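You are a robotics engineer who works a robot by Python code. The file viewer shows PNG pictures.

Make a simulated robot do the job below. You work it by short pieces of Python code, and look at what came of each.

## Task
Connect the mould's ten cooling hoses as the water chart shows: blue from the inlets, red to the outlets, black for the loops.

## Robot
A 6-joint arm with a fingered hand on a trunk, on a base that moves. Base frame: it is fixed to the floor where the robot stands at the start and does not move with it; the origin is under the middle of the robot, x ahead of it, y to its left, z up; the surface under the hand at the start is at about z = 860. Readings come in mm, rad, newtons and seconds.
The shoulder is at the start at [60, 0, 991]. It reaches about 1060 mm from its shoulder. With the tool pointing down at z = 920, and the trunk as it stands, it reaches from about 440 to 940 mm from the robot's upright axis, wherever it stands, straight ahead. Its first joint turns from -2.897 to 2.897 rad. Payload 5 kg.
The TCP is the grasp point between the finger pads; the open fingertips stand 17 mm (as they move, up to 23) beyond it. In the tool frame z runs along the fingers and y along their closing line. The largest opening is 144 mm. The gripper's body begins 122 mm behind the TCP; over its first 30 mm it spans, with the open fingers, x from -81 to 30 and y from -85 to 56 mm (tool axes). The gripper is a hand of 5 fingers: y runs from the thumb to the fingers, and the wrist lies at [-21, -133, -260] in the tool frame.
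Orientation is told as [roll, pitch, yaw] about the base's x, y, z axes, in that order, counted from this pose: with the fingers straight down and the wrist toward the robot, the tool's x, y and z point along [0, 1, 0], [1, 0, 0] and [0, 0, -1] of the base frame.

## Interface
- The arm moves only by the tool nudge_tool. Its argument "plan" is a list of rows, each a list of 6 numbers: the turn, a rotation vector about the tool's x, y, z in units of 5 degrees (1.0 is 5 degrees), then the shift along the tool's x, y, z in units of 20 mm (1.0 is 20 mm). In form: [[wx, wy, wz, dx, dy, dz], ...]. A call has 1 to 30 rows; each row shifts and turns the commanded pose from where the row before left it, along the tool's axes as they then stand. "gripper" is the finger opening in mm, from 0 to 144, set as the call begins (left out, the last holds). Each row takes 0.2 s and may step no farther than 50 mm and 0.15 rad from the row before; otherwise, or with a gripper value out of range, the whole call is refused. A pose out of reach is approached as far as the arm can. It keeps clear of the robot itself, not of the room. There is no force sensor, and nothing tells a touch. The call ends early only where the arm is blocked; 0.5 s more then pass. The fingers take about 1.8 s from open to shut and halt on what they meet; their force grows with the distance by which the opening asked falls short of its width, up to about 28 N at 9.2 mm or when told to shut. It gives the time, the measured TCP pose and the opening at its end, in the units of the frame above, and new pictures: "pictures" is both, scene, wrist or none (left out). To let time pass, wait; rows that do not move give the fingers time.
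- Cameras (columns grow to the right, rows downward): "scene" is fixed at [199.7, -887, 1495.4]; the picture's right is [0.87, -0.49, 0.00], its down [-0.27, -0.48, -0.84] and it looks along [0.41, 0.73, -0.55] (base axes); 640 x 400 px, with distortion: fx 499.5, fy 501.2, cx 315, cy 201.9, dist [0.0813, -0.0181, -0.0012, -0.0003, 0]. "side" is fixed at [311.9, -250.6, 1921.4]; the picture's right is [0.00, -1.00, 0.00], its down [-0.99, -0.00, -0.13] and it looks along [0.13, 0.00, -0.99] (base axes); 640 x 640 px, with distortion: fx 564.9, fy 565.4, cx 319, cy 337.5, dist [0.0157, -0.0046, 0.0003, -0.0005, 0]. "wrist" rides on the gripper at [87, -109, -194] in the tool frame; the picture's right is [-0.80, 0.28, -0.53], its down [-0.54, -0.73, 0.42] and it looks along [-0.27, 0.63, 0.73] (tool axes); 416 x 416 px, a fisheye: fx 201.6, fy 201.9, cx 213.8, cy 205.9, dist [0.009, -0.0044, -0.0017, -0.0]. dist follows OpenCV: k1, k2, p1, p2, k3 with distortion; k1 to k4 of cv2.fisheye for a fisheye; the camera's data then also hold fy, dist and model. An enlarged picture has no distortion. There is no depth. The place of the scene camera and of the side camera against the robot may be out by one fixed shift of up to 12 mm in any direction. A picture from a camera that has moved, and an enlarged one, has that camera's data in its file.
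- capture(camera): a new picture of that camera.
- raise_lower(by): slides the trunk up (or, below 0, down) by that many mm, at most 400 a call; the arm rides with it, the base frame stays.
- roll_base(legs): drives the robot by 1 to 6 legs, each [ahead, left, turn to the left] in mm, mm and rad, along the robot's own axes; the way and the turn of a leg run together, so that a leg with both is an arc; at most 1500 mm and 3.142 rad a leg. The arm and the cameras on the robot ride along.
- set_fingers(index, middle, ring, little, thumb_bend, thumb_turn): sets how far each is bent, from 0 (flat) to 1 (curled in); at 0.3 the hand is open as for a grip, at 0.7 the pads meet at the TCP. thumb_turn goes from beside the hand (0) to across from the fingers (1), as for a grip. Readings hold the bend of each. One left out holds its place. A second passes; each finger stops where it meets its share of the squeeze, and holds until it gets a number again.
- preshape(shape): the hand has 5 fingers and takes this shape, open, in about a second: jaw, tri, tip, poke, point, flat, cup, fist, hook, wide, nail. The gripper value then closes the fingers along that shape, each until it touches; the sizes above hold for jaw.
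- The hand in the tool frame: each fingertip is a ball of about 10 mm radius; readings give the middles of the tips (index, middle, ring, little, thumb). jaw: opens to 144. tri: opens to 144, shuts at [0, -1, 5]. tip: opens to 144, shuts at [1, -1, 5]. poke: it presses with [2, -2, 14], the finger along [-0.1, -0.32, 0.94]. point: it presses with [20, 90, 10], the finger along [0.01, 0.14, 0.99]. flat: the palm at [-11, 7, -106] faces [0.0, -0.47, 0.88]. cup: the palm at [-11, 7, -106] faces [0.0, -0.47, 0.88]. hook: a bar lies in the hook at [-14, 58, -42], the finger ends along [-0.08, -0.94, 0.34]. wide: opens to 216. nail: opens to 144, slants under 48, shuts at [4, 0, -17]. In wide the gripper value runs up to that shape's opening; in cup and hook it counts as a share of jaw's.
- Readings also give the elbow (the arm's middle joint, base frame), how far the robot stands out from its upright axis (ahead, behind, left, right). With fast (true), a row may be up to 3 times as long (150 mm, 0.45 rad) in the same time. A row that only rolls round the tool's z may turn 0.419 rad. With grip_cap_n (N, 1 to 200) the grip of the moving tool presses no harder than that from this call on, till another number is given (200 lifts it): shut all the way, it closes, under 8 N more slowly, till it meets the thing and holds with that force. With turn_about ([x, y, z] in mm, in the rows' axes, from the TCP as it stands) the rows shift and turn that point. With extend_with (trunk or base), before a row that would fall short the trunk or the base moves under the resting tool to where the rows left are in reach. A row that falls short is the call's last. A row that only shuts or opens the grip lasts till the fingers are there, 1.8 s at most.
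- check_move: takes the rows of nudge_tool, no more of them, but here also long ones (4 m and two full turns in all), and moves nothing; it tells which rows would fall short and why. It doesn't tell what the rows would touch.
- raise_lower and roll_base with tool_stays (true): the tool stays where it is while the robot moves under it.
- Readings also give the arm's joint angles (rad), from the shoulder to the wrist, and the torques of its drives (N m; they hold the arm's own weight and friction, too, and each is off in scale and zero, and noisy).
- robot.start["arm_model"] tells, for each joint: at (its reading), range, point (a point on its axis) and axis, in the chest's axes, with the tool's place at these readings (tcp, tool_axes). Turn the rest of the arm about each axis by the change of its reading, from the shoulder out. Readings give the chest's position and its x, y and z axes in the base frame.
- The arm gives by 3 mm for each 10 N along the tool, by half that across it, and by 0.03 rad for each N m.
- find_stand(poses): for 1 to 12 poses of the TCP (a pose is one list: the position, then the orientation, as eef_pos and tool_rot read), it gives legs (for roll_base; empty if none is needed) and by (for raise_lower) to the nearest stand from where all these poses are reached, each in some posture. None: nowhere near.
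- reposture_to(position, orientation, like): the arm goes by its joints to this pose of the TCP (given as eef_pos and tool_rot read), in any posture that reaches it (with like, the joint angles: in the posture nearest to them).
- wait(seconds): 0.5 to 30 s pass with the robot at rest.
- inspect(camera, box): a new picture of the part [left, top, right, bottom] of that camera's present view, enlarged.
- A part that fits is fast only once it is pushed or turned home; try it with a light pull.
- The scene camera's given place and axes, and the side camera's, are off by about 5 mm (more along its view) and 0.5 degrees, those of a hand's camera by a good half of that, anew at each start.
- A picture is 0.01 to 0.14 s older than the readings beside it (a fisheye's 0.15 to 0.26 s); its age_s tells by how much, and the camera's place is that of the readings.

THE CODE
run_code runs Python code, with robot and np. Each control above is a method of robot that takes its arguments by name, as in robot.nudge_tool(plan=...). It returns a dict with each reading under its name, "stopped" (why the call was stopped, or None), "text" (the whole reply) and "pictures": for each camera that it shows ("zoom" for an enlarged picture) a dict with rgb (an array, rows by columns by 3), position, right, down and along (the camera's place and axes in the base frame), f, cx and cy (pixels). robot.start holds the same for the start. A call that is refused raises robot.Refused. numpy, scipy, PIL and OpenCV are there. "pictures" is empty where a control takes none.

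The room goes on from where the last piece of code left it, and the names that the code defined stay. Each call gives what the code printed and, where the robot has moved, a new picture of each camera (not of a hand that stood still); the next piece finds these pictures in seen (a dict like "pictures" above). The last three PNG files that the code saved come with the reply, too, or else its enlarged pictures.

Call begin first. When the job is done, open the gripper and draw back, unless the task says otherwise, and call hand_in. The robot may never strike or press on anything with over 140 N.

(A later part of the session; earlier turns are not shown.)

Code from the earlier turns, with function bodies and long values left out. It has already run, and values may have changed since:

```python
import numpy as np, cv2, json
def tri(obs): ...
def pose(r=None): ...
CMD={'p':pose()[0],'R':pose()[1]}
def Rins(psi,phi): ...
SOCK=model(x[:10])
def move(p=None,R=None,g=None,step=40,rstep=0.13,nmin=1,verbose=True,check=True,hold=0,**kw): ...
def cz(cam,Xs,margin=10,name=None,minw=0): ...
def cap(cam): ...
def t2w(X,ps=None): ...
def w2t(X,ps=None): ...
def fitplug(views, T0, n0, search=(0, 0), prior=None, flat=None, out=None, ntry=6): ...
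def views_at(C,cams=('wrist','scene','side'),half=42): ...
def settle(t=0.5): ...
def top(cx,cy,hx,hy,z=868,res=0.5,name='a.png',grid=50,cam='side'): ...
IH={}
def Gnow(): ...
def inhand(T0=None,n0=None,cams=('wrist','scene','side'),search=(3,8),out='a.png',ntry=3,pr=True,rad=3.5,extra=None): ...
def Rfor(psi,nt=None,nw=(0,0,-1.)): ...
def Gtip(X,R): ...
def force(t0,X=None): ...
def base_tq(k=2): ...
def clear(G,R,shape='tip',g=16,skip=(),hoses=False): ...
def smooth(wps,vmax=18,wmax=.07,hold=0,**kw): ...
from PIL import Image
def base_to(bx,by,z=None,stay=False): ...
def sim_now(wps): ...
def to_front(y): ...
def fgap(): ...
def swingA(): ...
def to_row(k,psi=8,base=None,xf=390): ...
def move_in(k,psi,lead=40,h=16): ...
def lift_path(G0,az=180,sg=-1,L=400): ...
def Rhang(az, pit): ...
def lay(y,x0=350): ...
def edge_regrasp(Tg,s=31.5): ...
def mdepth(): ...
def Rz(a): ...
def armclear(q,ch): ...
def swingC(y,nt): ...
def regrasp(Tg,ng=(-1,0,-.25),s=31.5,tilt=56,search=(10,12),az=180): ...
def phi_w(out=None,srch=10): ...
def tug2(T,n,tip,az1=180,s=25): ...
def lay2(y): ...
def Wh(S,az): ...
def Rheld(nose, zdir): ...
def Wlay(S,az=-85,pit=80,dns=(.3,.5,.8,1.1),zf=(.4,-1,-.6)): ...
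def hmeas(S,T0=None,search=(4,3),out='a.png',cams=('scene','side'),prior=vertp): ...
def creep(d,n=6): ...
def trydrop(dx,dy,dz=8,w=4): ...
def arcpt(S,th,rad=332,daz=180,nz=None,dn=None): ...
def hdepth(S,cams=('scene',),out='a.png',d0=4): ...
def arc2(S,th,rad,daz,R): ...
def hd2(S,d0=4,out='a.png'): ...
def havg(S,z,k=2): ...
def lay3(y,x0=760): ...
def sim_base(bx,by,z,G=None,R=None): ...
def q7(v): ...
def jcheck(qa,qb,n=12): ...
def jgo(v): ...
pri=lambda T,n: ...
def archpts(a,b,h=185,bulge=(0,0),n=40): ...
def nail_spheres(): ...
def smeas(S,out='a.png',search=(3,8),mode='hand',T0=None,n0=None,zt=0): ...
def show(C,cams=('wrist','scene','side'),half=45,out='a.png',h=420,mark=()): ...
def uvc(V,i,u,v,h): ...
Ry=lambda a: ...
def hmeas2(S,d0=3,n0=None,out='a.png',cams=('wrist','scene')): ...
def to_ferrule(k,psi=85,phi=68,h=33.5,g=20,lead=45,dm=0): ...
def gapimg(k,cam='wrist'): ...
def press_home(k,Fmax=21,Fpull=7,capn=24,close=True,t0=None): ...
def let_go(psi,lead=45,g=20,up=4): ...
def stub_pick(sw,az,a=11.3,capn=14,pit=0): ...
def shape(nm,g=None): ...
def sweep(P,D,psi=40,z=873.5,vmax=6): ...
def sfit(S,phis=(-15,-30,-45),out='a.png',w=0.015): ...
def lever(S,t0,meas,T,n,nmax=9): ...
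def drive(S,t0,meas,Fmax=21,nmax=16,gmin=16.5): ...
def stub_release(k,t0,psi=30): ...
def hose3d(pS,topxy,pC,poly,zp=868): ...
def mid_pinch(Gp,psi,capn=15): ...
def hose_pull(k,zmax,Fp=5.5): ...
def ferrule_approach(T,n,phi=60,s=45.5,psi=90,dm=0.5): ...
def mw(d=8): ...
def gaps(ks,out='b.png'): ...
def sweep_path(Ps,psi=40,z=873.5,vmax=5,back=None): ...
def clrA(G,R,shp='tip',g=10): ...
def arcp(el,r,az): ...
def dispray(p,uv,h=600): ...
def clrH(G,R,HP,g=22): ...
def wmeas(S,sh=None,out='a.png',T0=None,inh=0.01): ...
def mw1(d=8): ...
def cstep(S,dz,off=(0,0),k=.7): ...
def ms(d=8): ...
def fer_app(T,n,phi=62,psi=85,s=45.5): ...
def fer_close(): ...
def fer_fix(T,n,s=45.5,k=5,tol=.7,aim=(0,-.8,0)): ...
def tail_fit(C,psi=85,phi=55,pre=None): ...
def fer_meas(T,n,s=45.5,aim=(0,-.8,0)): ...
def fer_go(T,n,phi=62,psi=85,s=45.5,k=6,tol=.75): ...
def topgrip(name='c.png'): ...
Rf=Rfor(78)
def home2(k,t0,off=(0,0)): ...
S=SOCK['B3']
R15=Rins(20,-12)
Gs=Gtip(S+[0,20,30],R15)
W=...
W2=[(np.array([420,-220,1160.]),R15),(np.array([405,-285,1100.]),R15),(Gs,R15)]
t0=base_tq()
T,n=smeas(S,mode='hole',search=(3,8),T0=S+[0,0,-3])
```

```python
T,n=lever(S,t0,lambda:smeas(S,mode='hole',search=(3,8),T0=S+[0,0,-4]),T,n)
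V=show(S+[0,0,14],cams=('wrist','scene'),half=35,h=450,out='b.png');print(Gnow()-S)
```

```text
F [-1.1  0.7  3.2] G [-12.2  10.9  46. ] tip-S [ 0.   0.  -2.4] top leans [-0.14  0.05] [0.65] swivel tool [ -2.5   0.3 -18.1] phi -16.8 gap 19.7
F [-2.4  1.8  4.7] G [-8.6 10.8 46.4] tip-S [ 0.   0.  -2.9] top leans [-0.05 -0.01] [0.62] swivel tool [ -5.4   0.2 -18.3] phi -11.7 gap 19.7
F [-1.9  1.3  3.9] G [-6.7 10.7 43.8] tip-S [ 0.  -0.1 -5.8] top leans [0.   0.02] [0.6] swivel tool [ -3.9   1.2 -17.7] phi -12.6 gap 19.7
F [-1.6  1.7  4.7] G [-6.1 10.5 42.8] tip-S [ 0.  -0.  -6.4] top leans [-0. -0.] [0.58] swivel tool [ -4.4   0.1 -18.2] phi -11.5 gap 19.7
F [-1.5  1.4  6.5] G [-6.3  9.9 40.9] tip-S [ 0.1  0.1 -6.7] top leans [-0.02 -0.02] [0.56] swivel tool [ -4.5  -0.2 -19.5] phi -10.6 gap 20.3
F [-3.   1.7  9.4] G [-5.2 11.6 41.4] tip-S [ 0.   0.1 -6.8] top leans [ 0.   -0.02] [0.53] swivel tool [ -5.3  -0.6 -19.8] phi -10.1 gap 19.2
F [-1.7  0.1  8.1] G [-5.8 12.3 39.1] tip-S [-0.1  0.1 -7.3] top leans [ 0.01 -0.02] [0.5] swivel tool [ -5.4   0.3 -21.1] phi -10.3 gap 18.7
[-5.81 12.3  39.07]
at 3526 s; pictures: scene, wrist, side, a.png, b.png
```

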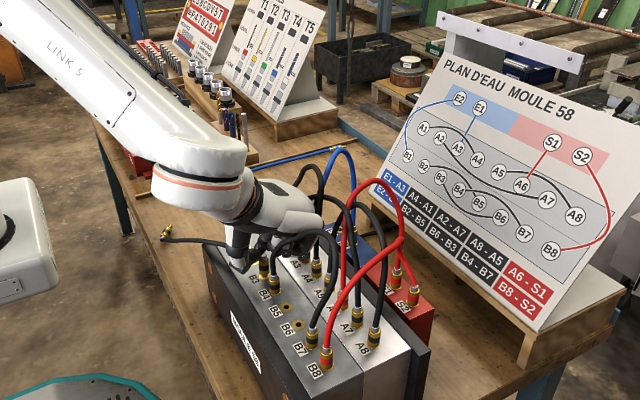

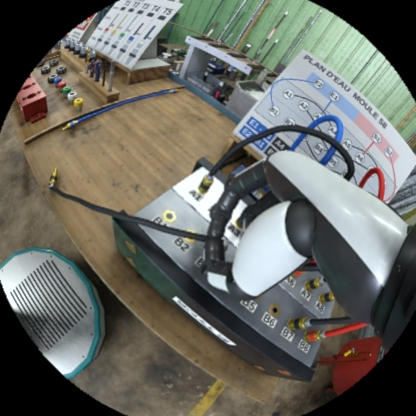

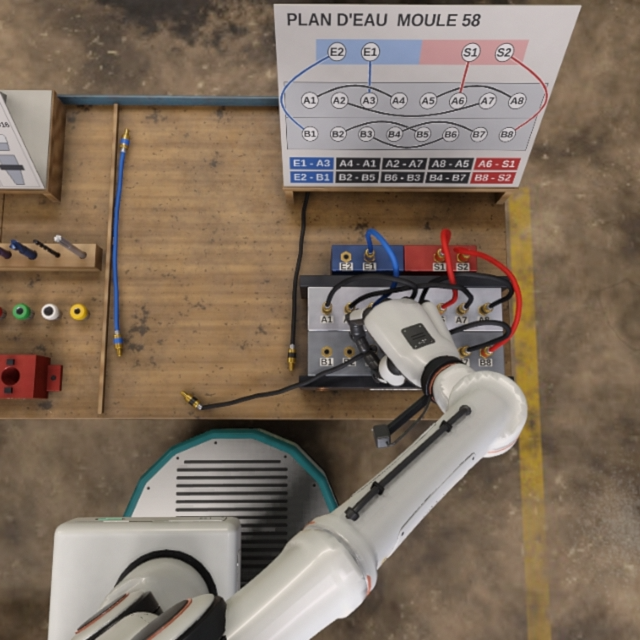

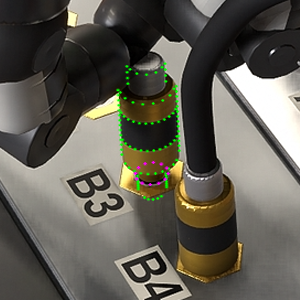

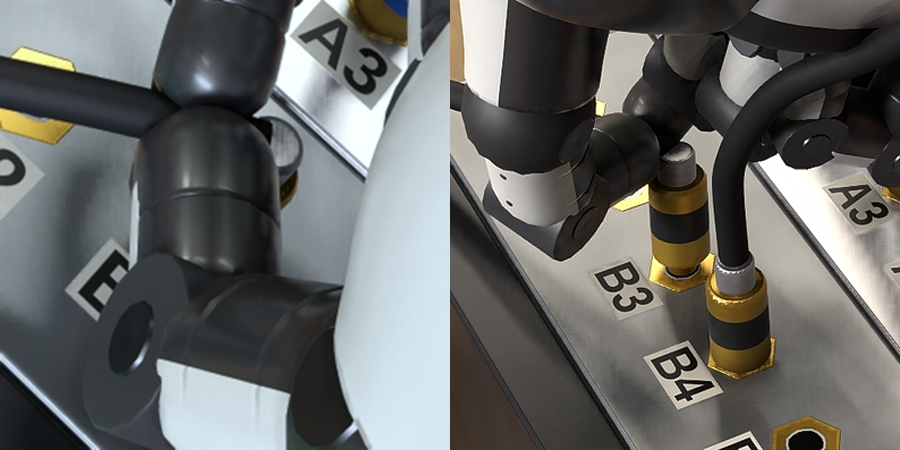

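```python
T,n=drive(S,t0,ms,nmax=12,gmin=16)
V=show(S+[0,0,14],cams=('wrist','scene'),half=35,h=450,out='b.png');print(Gnow()-S)
```

```text
F [-1.7  0.2 10.6] G [-6.  12.  38.7] tip-S [-0.1  0.  -7.7] leans [ 0.01 -0.01] [0.5] gap 19.6
F [-1.6  0.9 11.9] G [-6.4 11.4 37. ] tip-S [-0.1  0.  -8.1] leans [ 0.01 -0.01] [0.49] gap 19.3
F [-2.2  1.2 13.6] G [-5.7 11.4 36.4] tip-S [-0.1  0.  -8.5] leans [ 0.02 -0.  ] [0.48] gap 19.3
F [-3.   0.7 14.8] G [-6.1 12.  35.3] tip-S [-0.1  0.1 -8.6] leans [ 0.02 -0.01] [0.46] gap 19.3
F [-1.3  1.6 16. ] G [-6.  11.7 33.7] tip-S [ 0.   0.  -9.5] leans [-0. -0.] [0.45] gap 19.3
F [-3.5  6.  12.5] G [-4.2  8.4 30.3] tip-S [ -0.4   0.1 -15. ] leans [ 0.04 -0.01] [0.41] gap 23.4
F [-3.3  5.6 16.1] G [-3.8  8.9 30.7] tip-S [ -0.4   0.2 -14.8] leans [ 0.04 -0.02] [0.41] gap 23.4
F [-2.4  4.8 17.5] G [-4.7  9.5 29.7] tip-S [ -0.4   0.1 -14.8] leans [ 0.03 -0.  ] [0.4] gap 23.4
F [-2.6  5.  21.3] G [-4.8  9.1 29. ] tip-S [ -0.2   0.1 -14.7] leans [ 0.02 -0.01] [0.38] gap 22.6
[-4.78  9.09 28.98]
at 3538 s; pictures: scene, wrist, side, a.png, b.png
```

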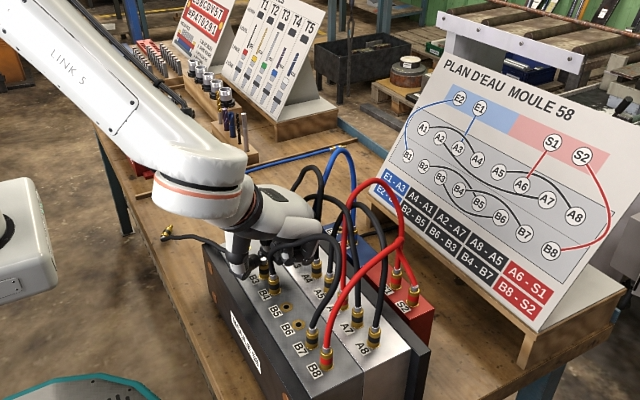

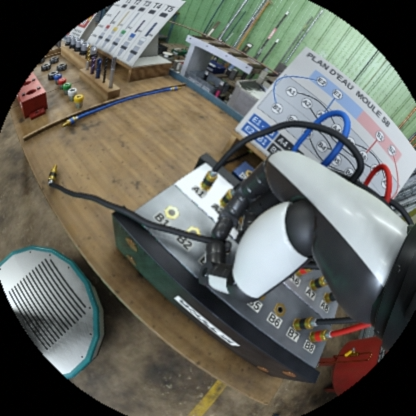

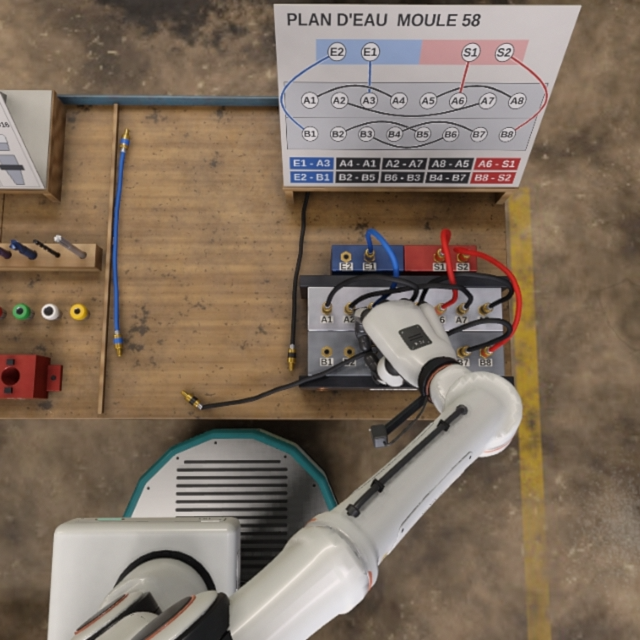

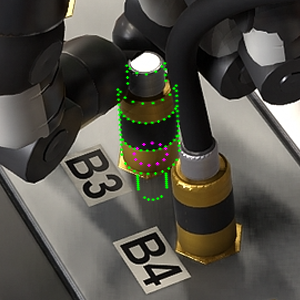

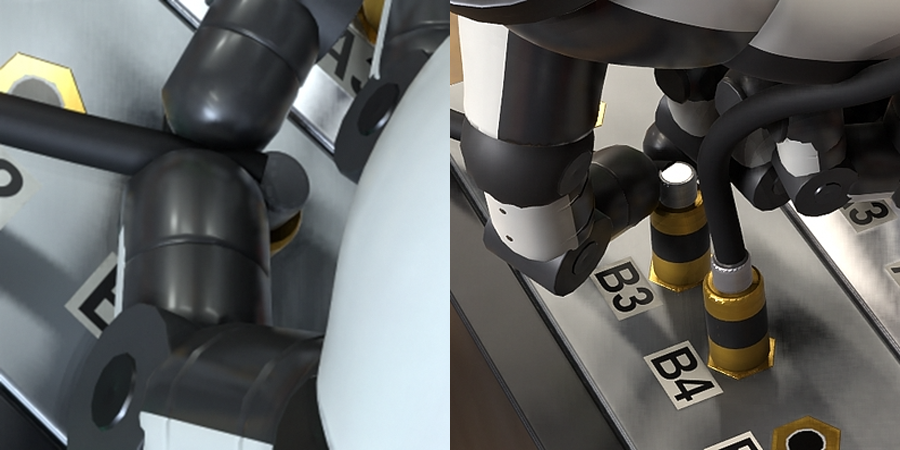

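```python
stub_release('B3',t0,psi=20)
W=[(np.array([350,-300,1200.]),Rins(35,5))];assert sim_now(W);smooth(W,vmax=20);shape('tip',26)
base_to(-220,60,1175)
pC=cz('scene',[[320,0,860],[430,-400,1060],[300,-300,980],[340,-200,860]],10,name='b.png')
pS=top(380,-200,110,200,z=868,res=.5)
```

```text
sim margin 0.51 s6 1.27 [ 0.95  0.11  1.88 -2.07 -1.27  1.87]
sim margin 0.35 s6 1.43 [ 1.01 -0.05  1.85 -1.99 -1.61  1.82]
base [-214.8, 58.3, -0.002] None [1.016, -0.051, 0.0, 1.843, -1.983, -1.62, 1.831]
chest [-218.3, 58.3, 1169.9] G [ 180.04 -232.7  1209.77] q [ 1.02 -0.05  1.84 -1.98 -1.62  1.83]
at 3554 s; pictures: scene, wrist, side, b.png, a.png
```

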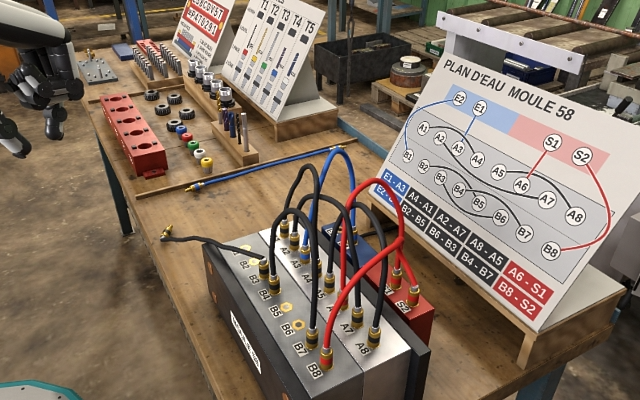

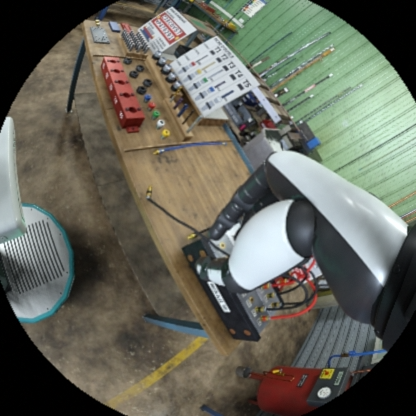

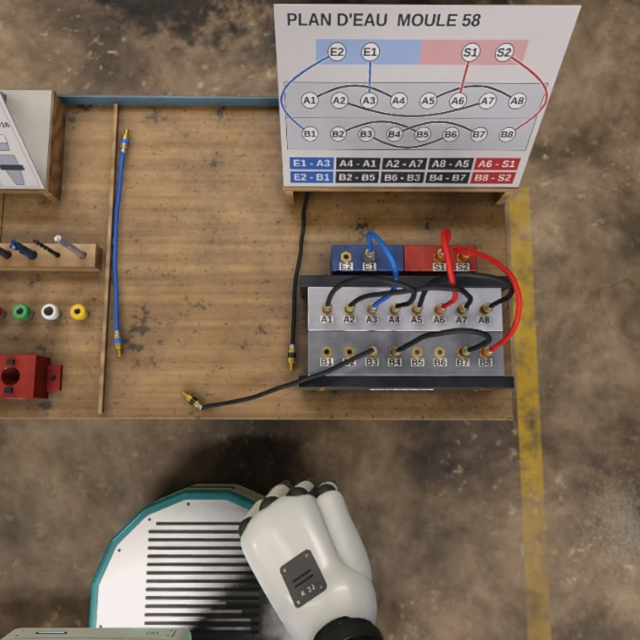

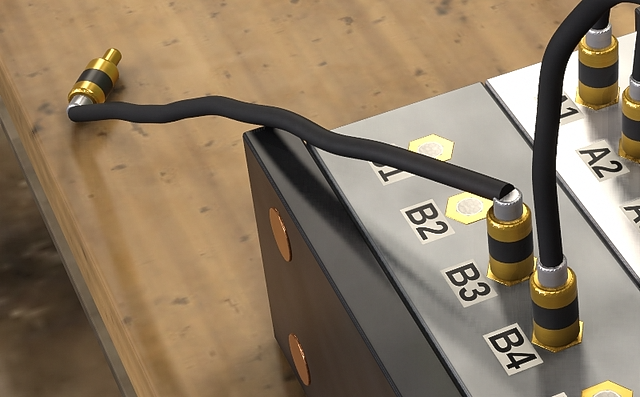

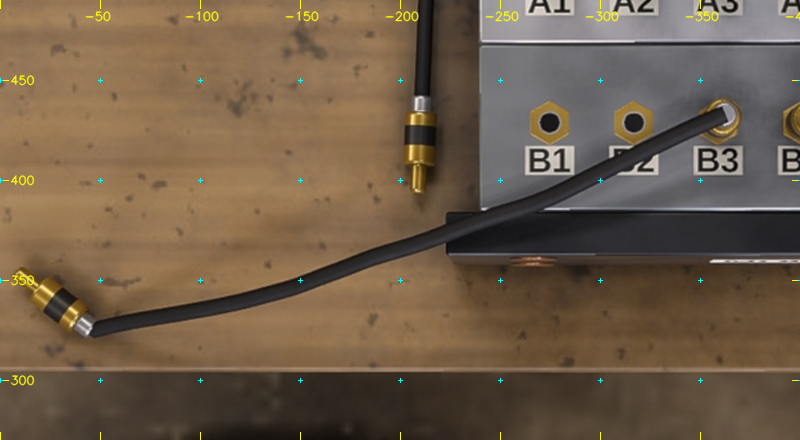

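```python
X=hose3d(pS,[(432,-362),(372.5,-223.5),(366,-200),(357.5,-175),(347,-150),(339,-120),(332.5,-85),(326,-47.5)],pC,[(508,191),(420,164),(330,141),(285,120),(230,107),(205,105),(160,114),(120,110),(72,113)],zp=868)
print(np.cumsum(np.r_[0,np.linalg.norm(np.diff(X,axis=0),axis=1)]))
```

```text
[ 417.2 -347.2 1006.5] 0.3
[ 367.1 -226.3  976. ] 0.3
[ 361.7 -204.7  966.5] 0.5
[ 354.4 -181.3  955. ] 0.2
[ 345.2 -156.7  938. ] 0.5
[ 338.1 -126.5  920.5] 0.0
[332.1 -89.7 898. ] 0.5
[326.  -48.1 871. ] 0.2
[  0.   134.4  158.55 185.69 216.93 252.54 296.07 346.1 ]
at 3554 s; pictures: none, as the robot has not moved
```

```python
Gp=np.array([345.2,-156.7,938.]);print(clear(Gp+[0,0,3],Rins(16,8),'tip',26),clear(Gp+[0,0,3],Rins(16,0),'tip',26))
ok=mid_pinch(Gp,16);assert ok
sw=S+[0,0,34]
W=[(arcp(-5,208,114),Rins(22,0)),(arcp(15,204,122),Rins(30,0)),(arcp(38,200,134),Rins(42,0)),(arcp(58,196,150),Rins(56,0)),(arcp(75,192,165),Rins(70,0)),(arcp(84,194,178),Rins(78,0))]
for w in W: print(np.round(w[0]),clear(*w,'tip',10),clrA(*w))
assert sim_now(W);smooth(W,vmax=10,wmax=.05);settle();print(fgap())
V=show(S+[-10,0,70],cams=('scene','side'),half=90,h=450,out='b.png')
```

```text
{'mould': 42, 'table': 68, 'A1': 115} {'mould': 30, 'table': 68, 'A1': 105}
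sim margin 0.38 s6 0.65 [ 0.62  0.38  2.04 -1.89 -0.65  1.51]
{'mould': 28, 'table': 66, 'A1': 104}
gap 22.97933854574583
[ 333. -159.  987.] {'mould': 65, 'table': 115, 'A1': 124} {'A1': (103, 133), 'B3': (123, 151), 'A2': (128, 133)}
[ 313. -181. 1058.] {'mould': 94, 'A1': 162, 'B3': 166} {'A1': (118, 185), 'B3': (121, 155), 'A2': (137, 185)}
[ 308. -235. 1129.] {'mould': 149, 'B3': 183, 'A1': 198} {'B3': (107, 226), 'A1': (128, 213), 'B4': (135, 226)}
[ 328. -297. 1172.] {'B3': 178, 'mould': 189, 'B4': 190} {'B3': (101, 192), 'B4': (120, 192), 'A2': (135, 256)}
[ 370. -336. 1191.] {'B3': 174, 'B4': 178, 'A2': 200} {'B3': (69, 211), 'B4': (78, 211), 'A2': (119, 211)}
[ 398. -348. 1198.] {'B3': 177, 'B4': 178, 'A3': 195} {'B3': (64, 218), 'B4': (66, 218), 'A3': (102, 218)}
sim margin -1.00 s6 0.00 [ 0.81  1.    0.37 -1.54 -2.54  2.29]
Traceback (most recent call last):
  File "code430", line 6, in <module>
    assert sim_now(W);smooth(W,vmax=10,wmax=.05);settle();print(fgap())
           ~~~~~~~^^^
AssertionError
at 3565 s; pictures: scene, wrist, side
```

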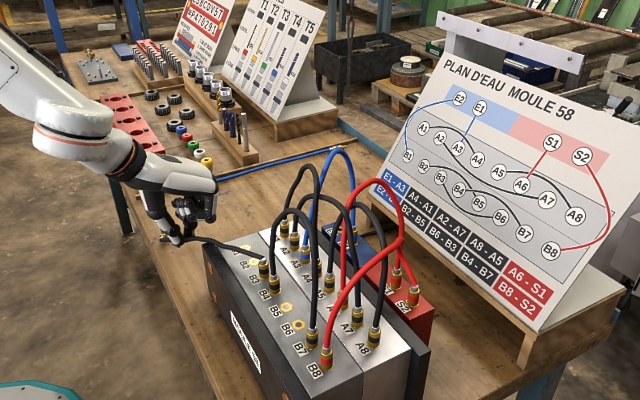

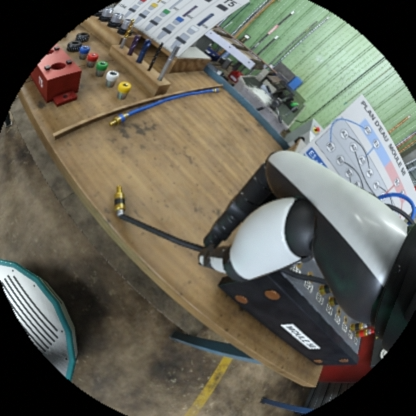

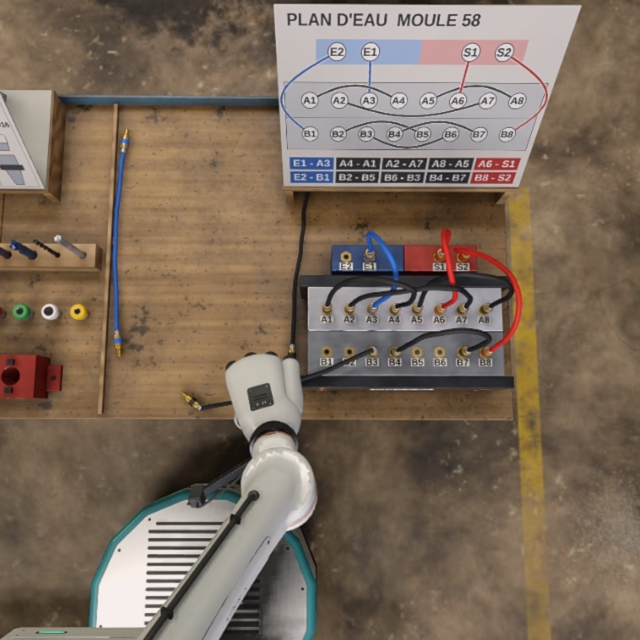

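```python
W=[(arcp(-5,208,114),Rins(22,0)),(arcp(15,204,122),Rins(30,0)),(arcp(38,200,134),Rins(42,3))]
assert sim_now(W);smooth(W,vmax=10,wmax=.05)
assert sim_base(-215,-40,1175);base_to(-215,-40,1175,stay=True)
W=[(arcp(58,196,150),Rins(56,5)),(arcp(74,193,165),Rins(70,6)),(arcp(82,195,178),Rins(78,6))]
assert sim_now(W);smooth(W,vmax=10,wmax=.05);settle();print(fgap())
V=show(S+[-10,0,70],cams=('scene','side'),half=90,h=450,out='b.png')
```

```text
sim margin 0.56 s6 0.82 [ 0.8   0.29  1.64 -2.03 -1.46  1.77]
base sim margin 0.51 s6 1.30 [ 0.66  0.11  1.88 -2.07 -1.3   1.78]
base [-220.1, -42.1, 0.002] None [0.663, 0.105, 0.0, 1.862, -2.063, -1.304, 1.784]
chest [-217.9, -40.4, 1171.6] G [ 306.05 -236.27 1129.  ] q [ 0.66  0.1   1.86 -2.06 -1.31  1.78]
sim margin 0.44 s6 1.48 [ 0.7   0.73  0.79 -1.68 -2.29  1.97]
21.628915830434035
at 3580 s; pictures: scene, wrist, side, b.png
```

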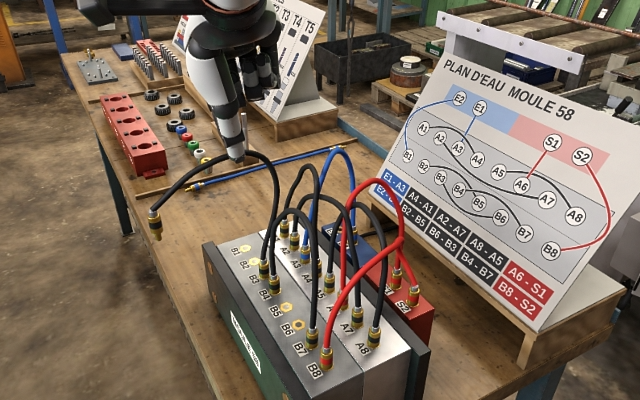

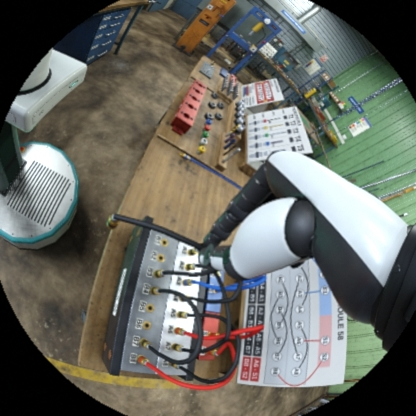

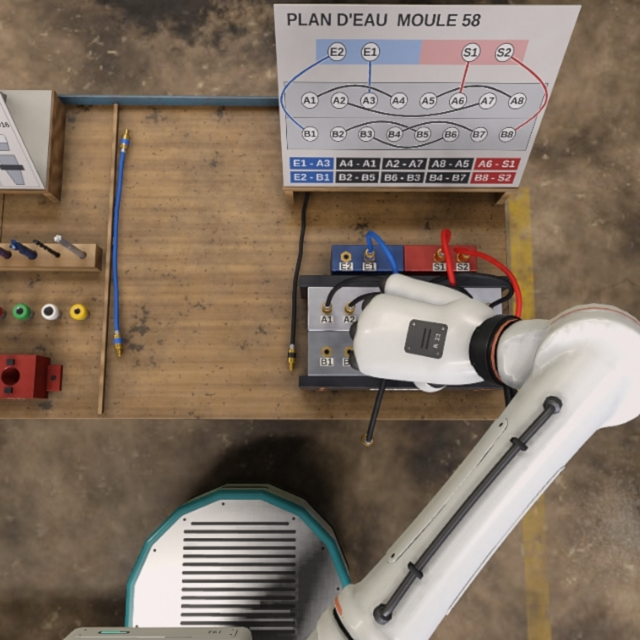

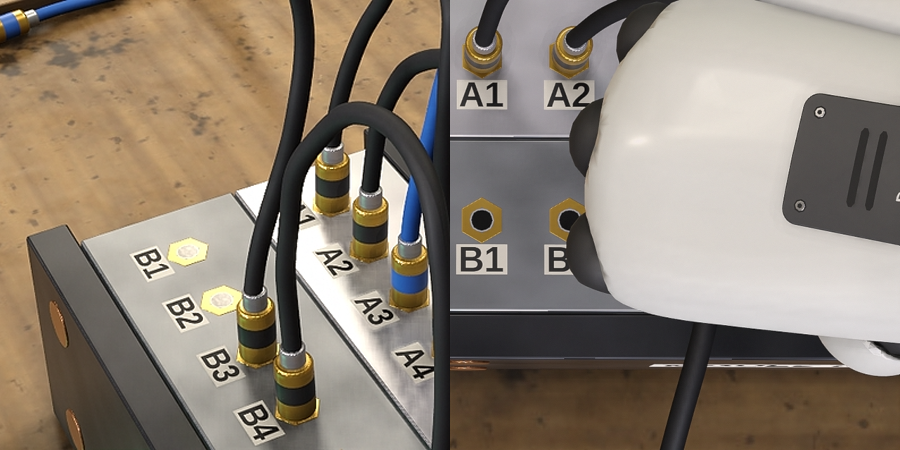

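```python
W=[(np.array([335,-352,1165.]),Rins(82,10)),(np.array([285,-356,1085.]),Rins(85,22)),(np.array([262,-358,1000.]),Rins(85,38))]
assert sim_now(W);smooth(W,vmax=10,wmax=.05);settle(1);print(fgap());Image.fromarray(cap('scene')['rgb']).save('c.png')
move(g=32,verbose=False,hold=4,grip_cap_n=200);CMD['p'],CMD['R']=pose()
W=[(np.array([205,-355,1010.]),Rins(85,42)),(np.array([165,-330,930.]),Rins(80,52))];assert sim_now(W);smooth(W,vmax=15,wmax=.06);settle(10)
V=show(np.array([245,-358,810.]),cams=('wrist','side'),half=80,h=600,out='b.png')
```

```text
sim margin 0.67 s6 1.52 [ 1.03  0.43  1.89 -1.8  -1.52  0.35]
20.451894777746144
sim margin 0.32 s6 1.46 [ 1.3   0.47  2.24 -1.65 -1.46 -0.28]
at 3603 s; pictures: scene, wrist, side, c.png, b.png
```

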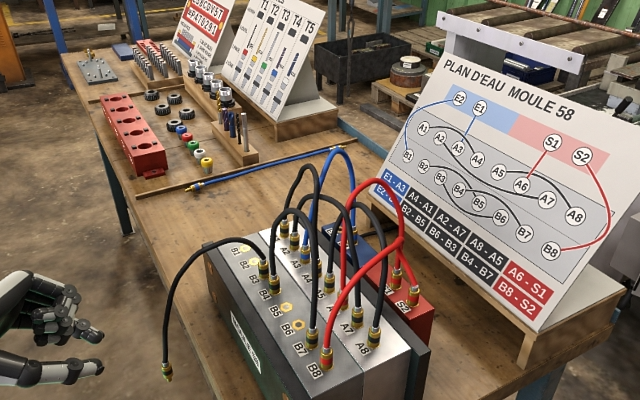

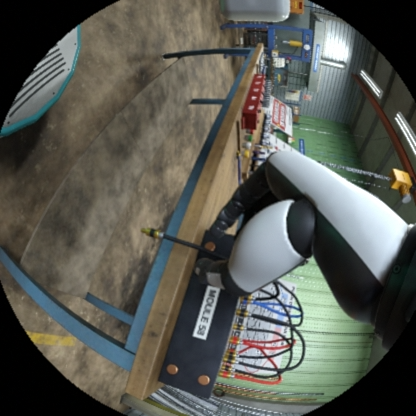

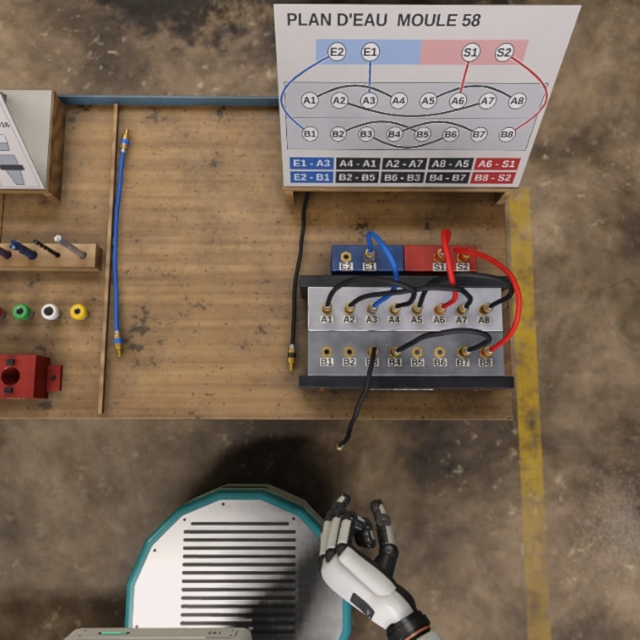

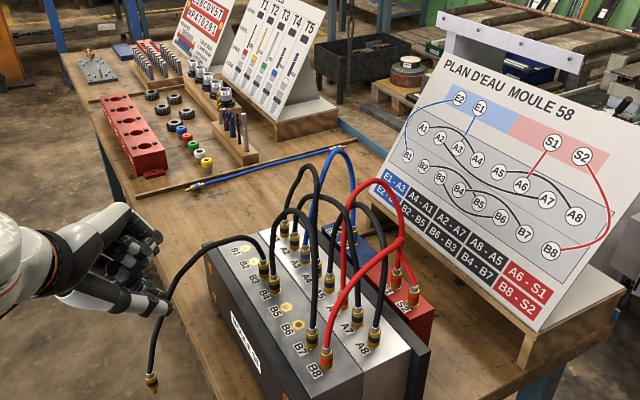

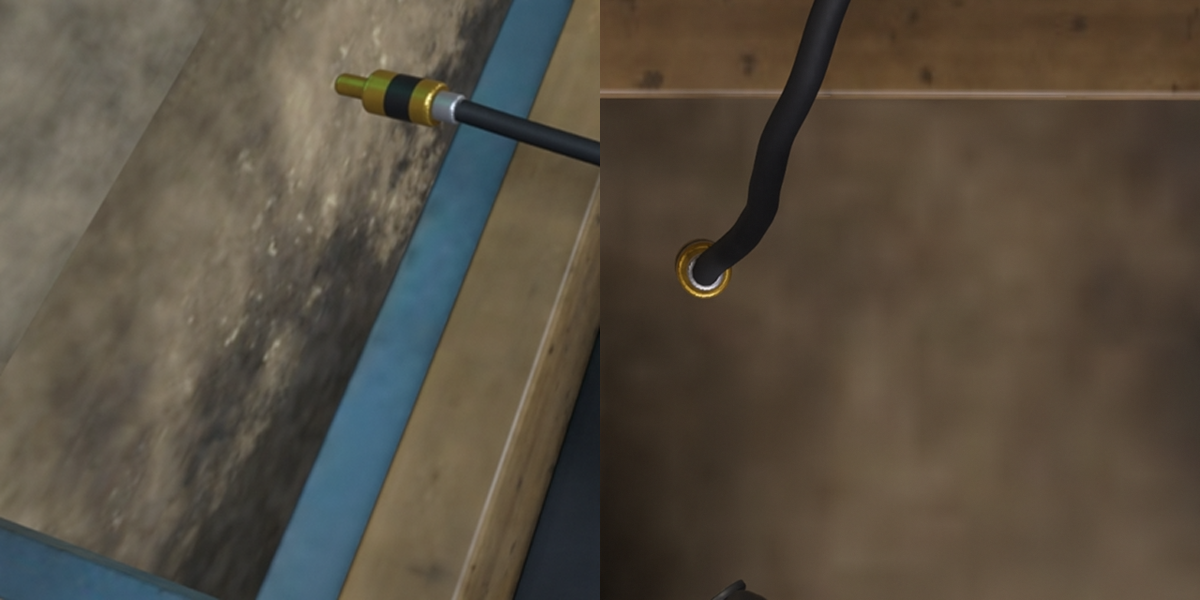

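```python
pw_,ps_=V
C,e=tri([(pw_,dispray(pw_,(392,95))),(ps_,dispray(ps_,(102,267)))]);print(C,e)
base_to(-250,70,1175)
T,n=tail_fit(C)
vs=views_at(C,('side',),half=45)[0];T2,n2,sc=fitplug([vs],T,n,search=(3,1),ntry=2,prior=lambda T_,n_:20*np.sum((n_-n)**2)+0.1*(T_[2]-T[2])**2,out='b.png');print('side',T2-T,sc)
```

```text
[ 253.36 -301.06  794.03] [0.6, 0.6]
base [-243.7, 69.8, -0.006] None [1.3, 0.475, 0.0, 2.241, -1.649, -1.459, -0.281]
chest [-249.2, 69.3, 1170.6] G [ 133.37 -219.11  930.13] q [ 1.3   0.47  2.24 -1.65 -1.46 -0.28]
sim margin 0.28 s6 1.28 [ 1.23  0.94  1.64 -1.73 -1.71 -0.17]
wrist only [ 252.15 -298.83  772.1 ] [ 0.  0. -1.] ([0.54, 0.54], [0.4, 0.4])
side [ 1.62 -2.35  0.01] [0.31]
at 3612 s; pictures: scene, wrist, side, a.png, b.png
```

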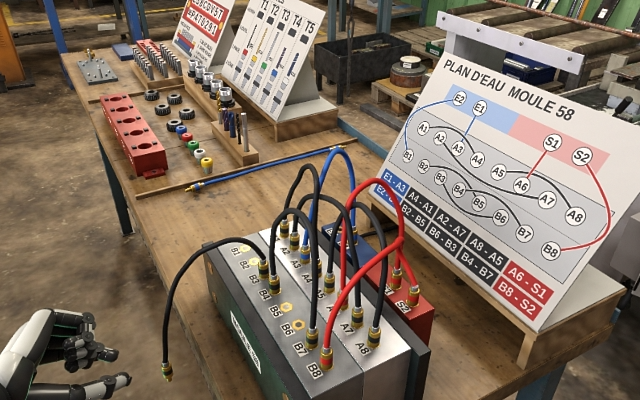

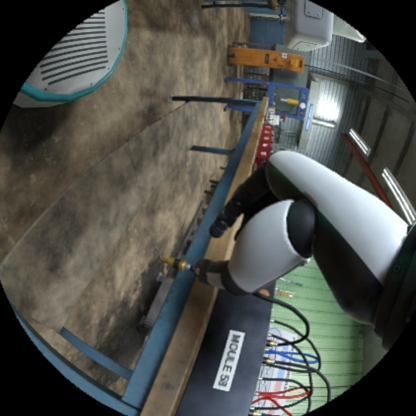

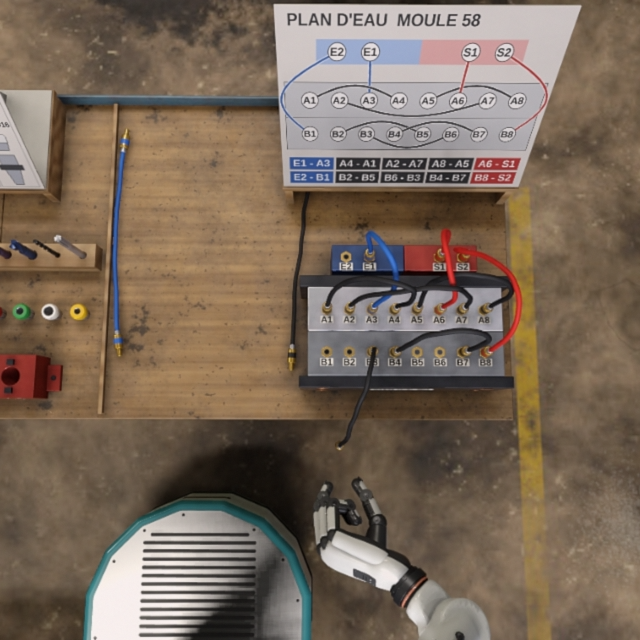

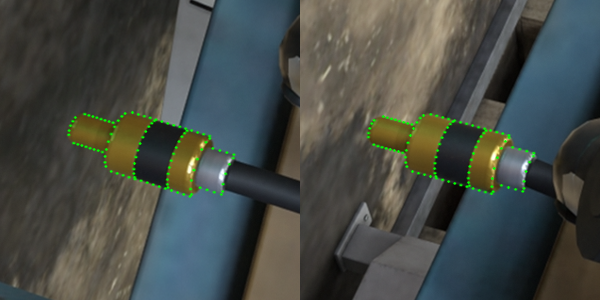

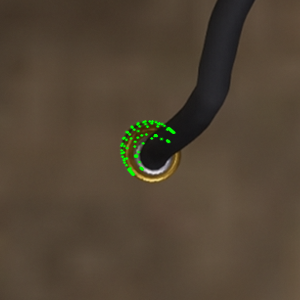

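```python
V=fer_go(T+[-1,0,0],n,phi=62,k=0);topgrip()
```

```text
sim margin 0.80 s6 1.56 [ 1.17  1.02  1.7  -1.47 -1.56 -0.38]
off [-0.1  -1.01  2.15] [0.56]
at 3617 s; pictures: scene, wrist, side, b.png, c.png
```

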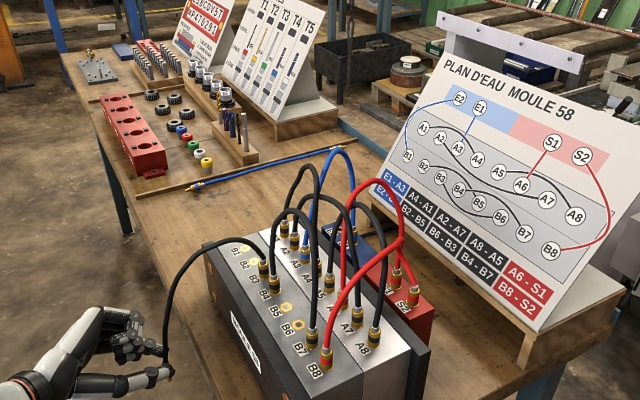

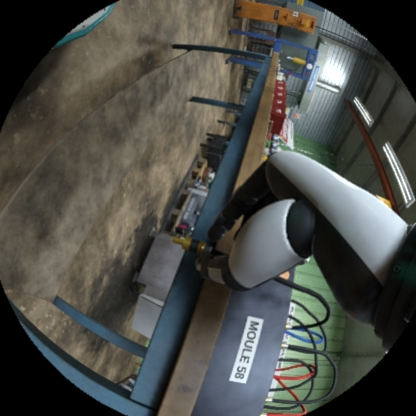

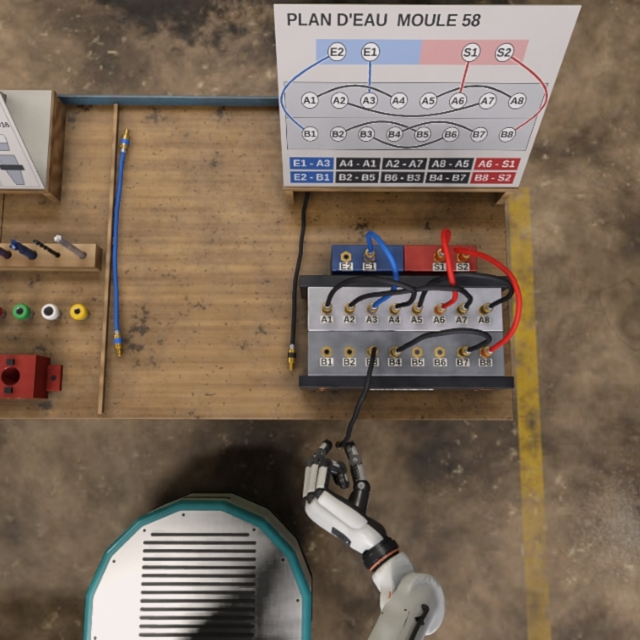

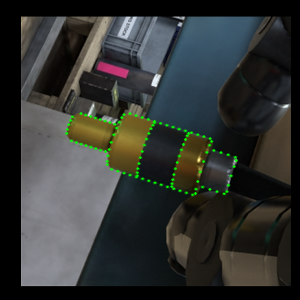

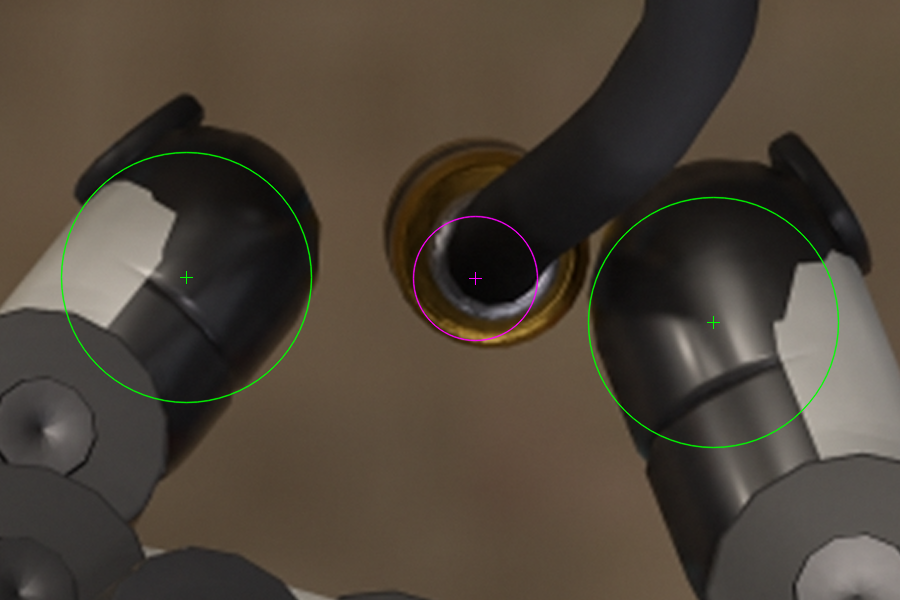

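```python
fer_close();settle(.5);topgrip()
T,n=inhand(cams=('wrist','side'),search=(2,6));assert fgap()>24.5
S=SOCK['B6'];Rf=Rfor(80)
W=[(np.array([232,-325,900.]),Rins(85,62)),(np.array([245,-380,1010.]),Rf),(np.array([300,-440,1055.]),Rf),(Gtip(S+[-40,0,28],Rf),Rf)]
print(clear(Gtip(S+[0,0,-14],Rf),Rf,'tip',10),clrA(Gtip(S+[0,0,-14],Rf),Rf));assert sim_now(W+[(Gtip(S+[0,0,-18],Rf),Rf)])
smooth(W[:2],vmax=10,wmax=.05);settle(.5);print(fgap());assert fgap()>22
smooth(W[2:],vmax=10,wmax=.05);settle(.8);print(fgap())
T,n=inhand(search=(3,8))
```

```text
gap 14.921796138535065
tip [ 262.27 -298.01  766.69] n [ 0.1   0.02 -1.  ] ([0.5, 0.08], [0.0, 0.0]) | tool T [39.97 -0.48 39.45] n [0.83 0.03 0.55] phi 56.5 s 53.3 off [-4.87 -0.06  7.37] w 0.0
Traceback (most recent call last):
  File "code435", line 2, in <module>
    T,n=inhand(cams=('wrist','side'),search=(2,6));assert fgap()>24.5
                                                          ^^^^^^^^^^^
AssertionError
at 3622 s; pictures: scene, wrist, side, c.png, a.png
```

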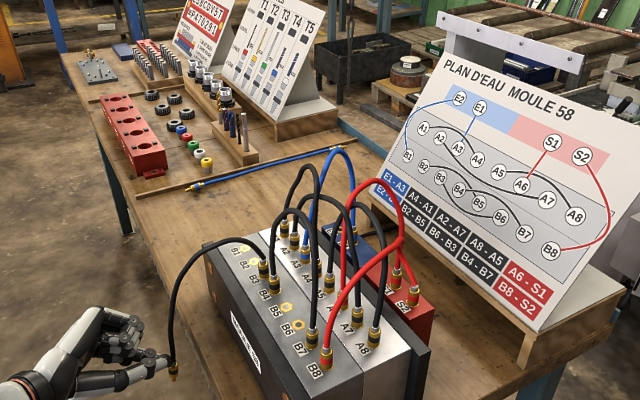

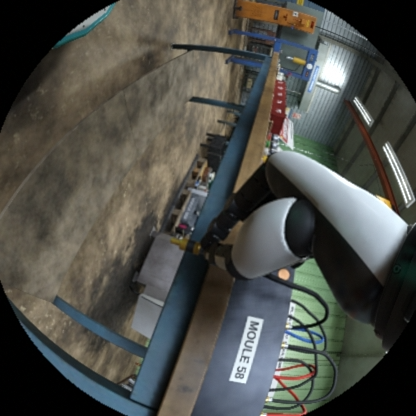

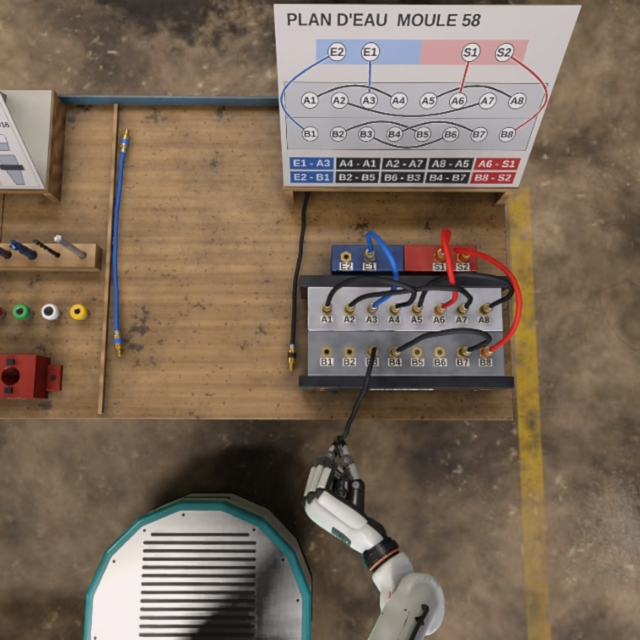

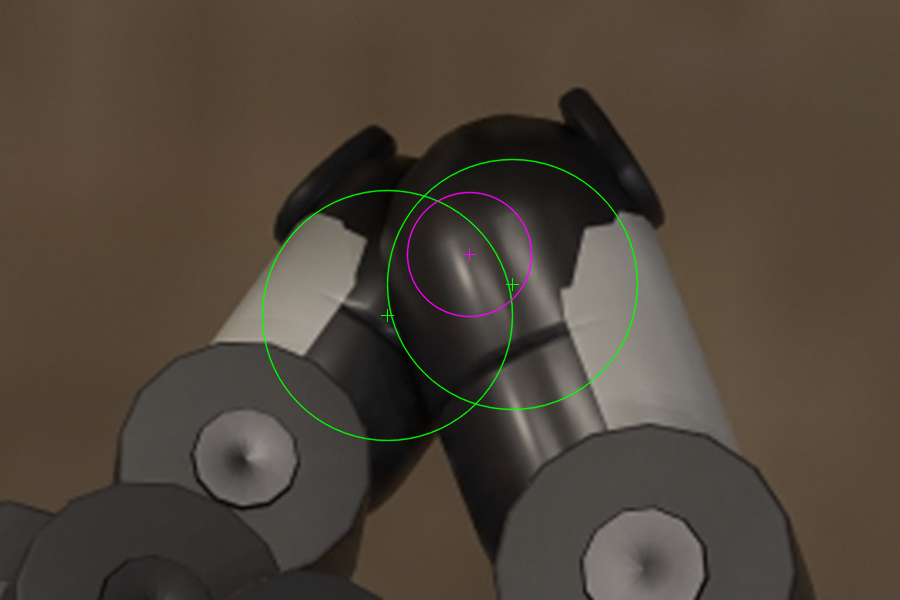

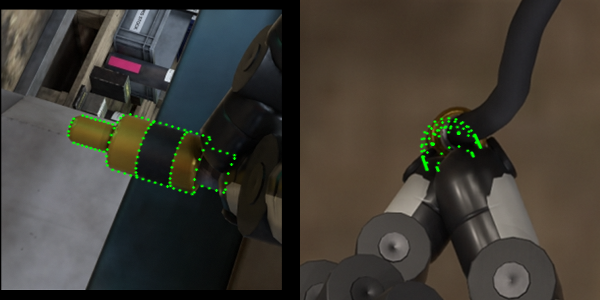

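```python
move(g=22,verbose=False,hold=4,grip_cap_n=200);settle(5)
T=np.array([252.15,-298.83,772.1]);n=np.array([0,0,-1.])
creep([1.3,-1.6,0],n=3);settle(1);e=fer_meas(T,n);topgrip()
```

```text
off [-0.81  1.88  1.97] [0.56]
at 3630 s; pictures: scene, wrist, side, b.png, c.png
```

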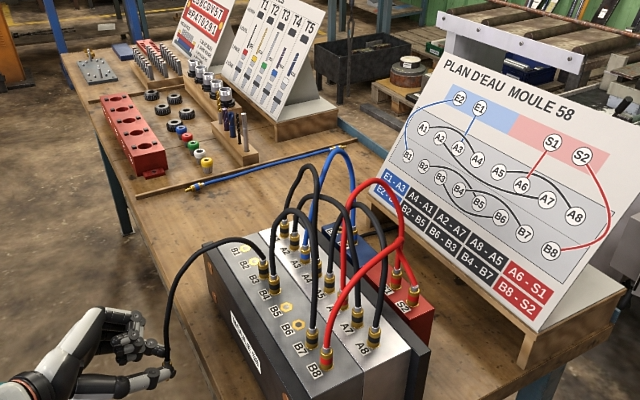

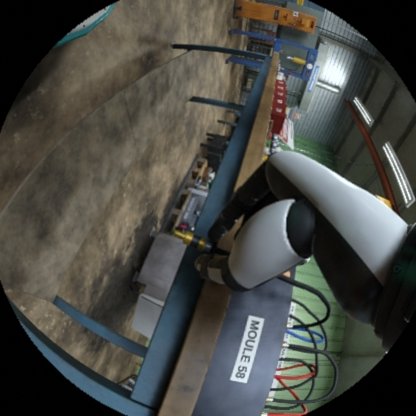

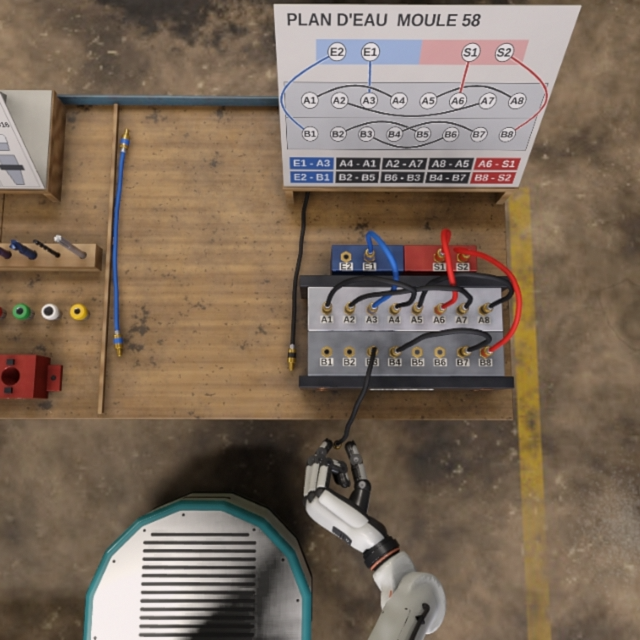

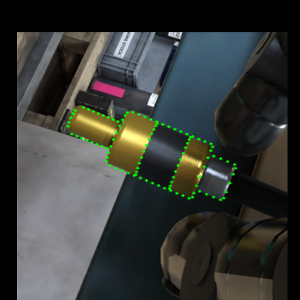

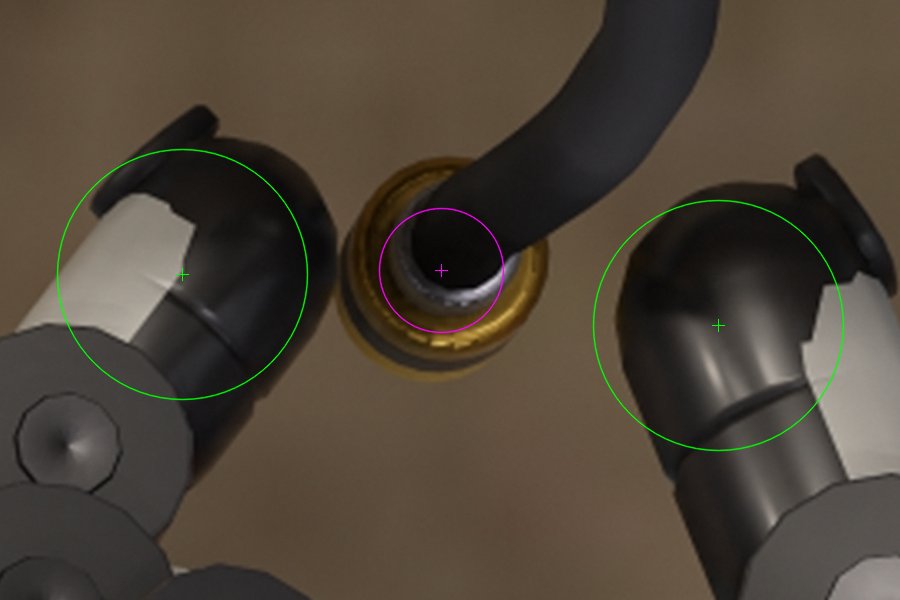

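```python
creep([3.0,.8,0],n=3);settle(3);T,n=t2w(IH['T']),pose()[1]@IH['n'];T=T-[3,.8,0];e=fer_meas(T,n);topgrip();print(pose()[1]@IH['n'])
```

```text
off [ 1.28  2.54 -0.05] [0.58]
[-0.14  0.05 -0.99]
at 3634 s; pictures: scene, wrist, side, b.png, c.png
```

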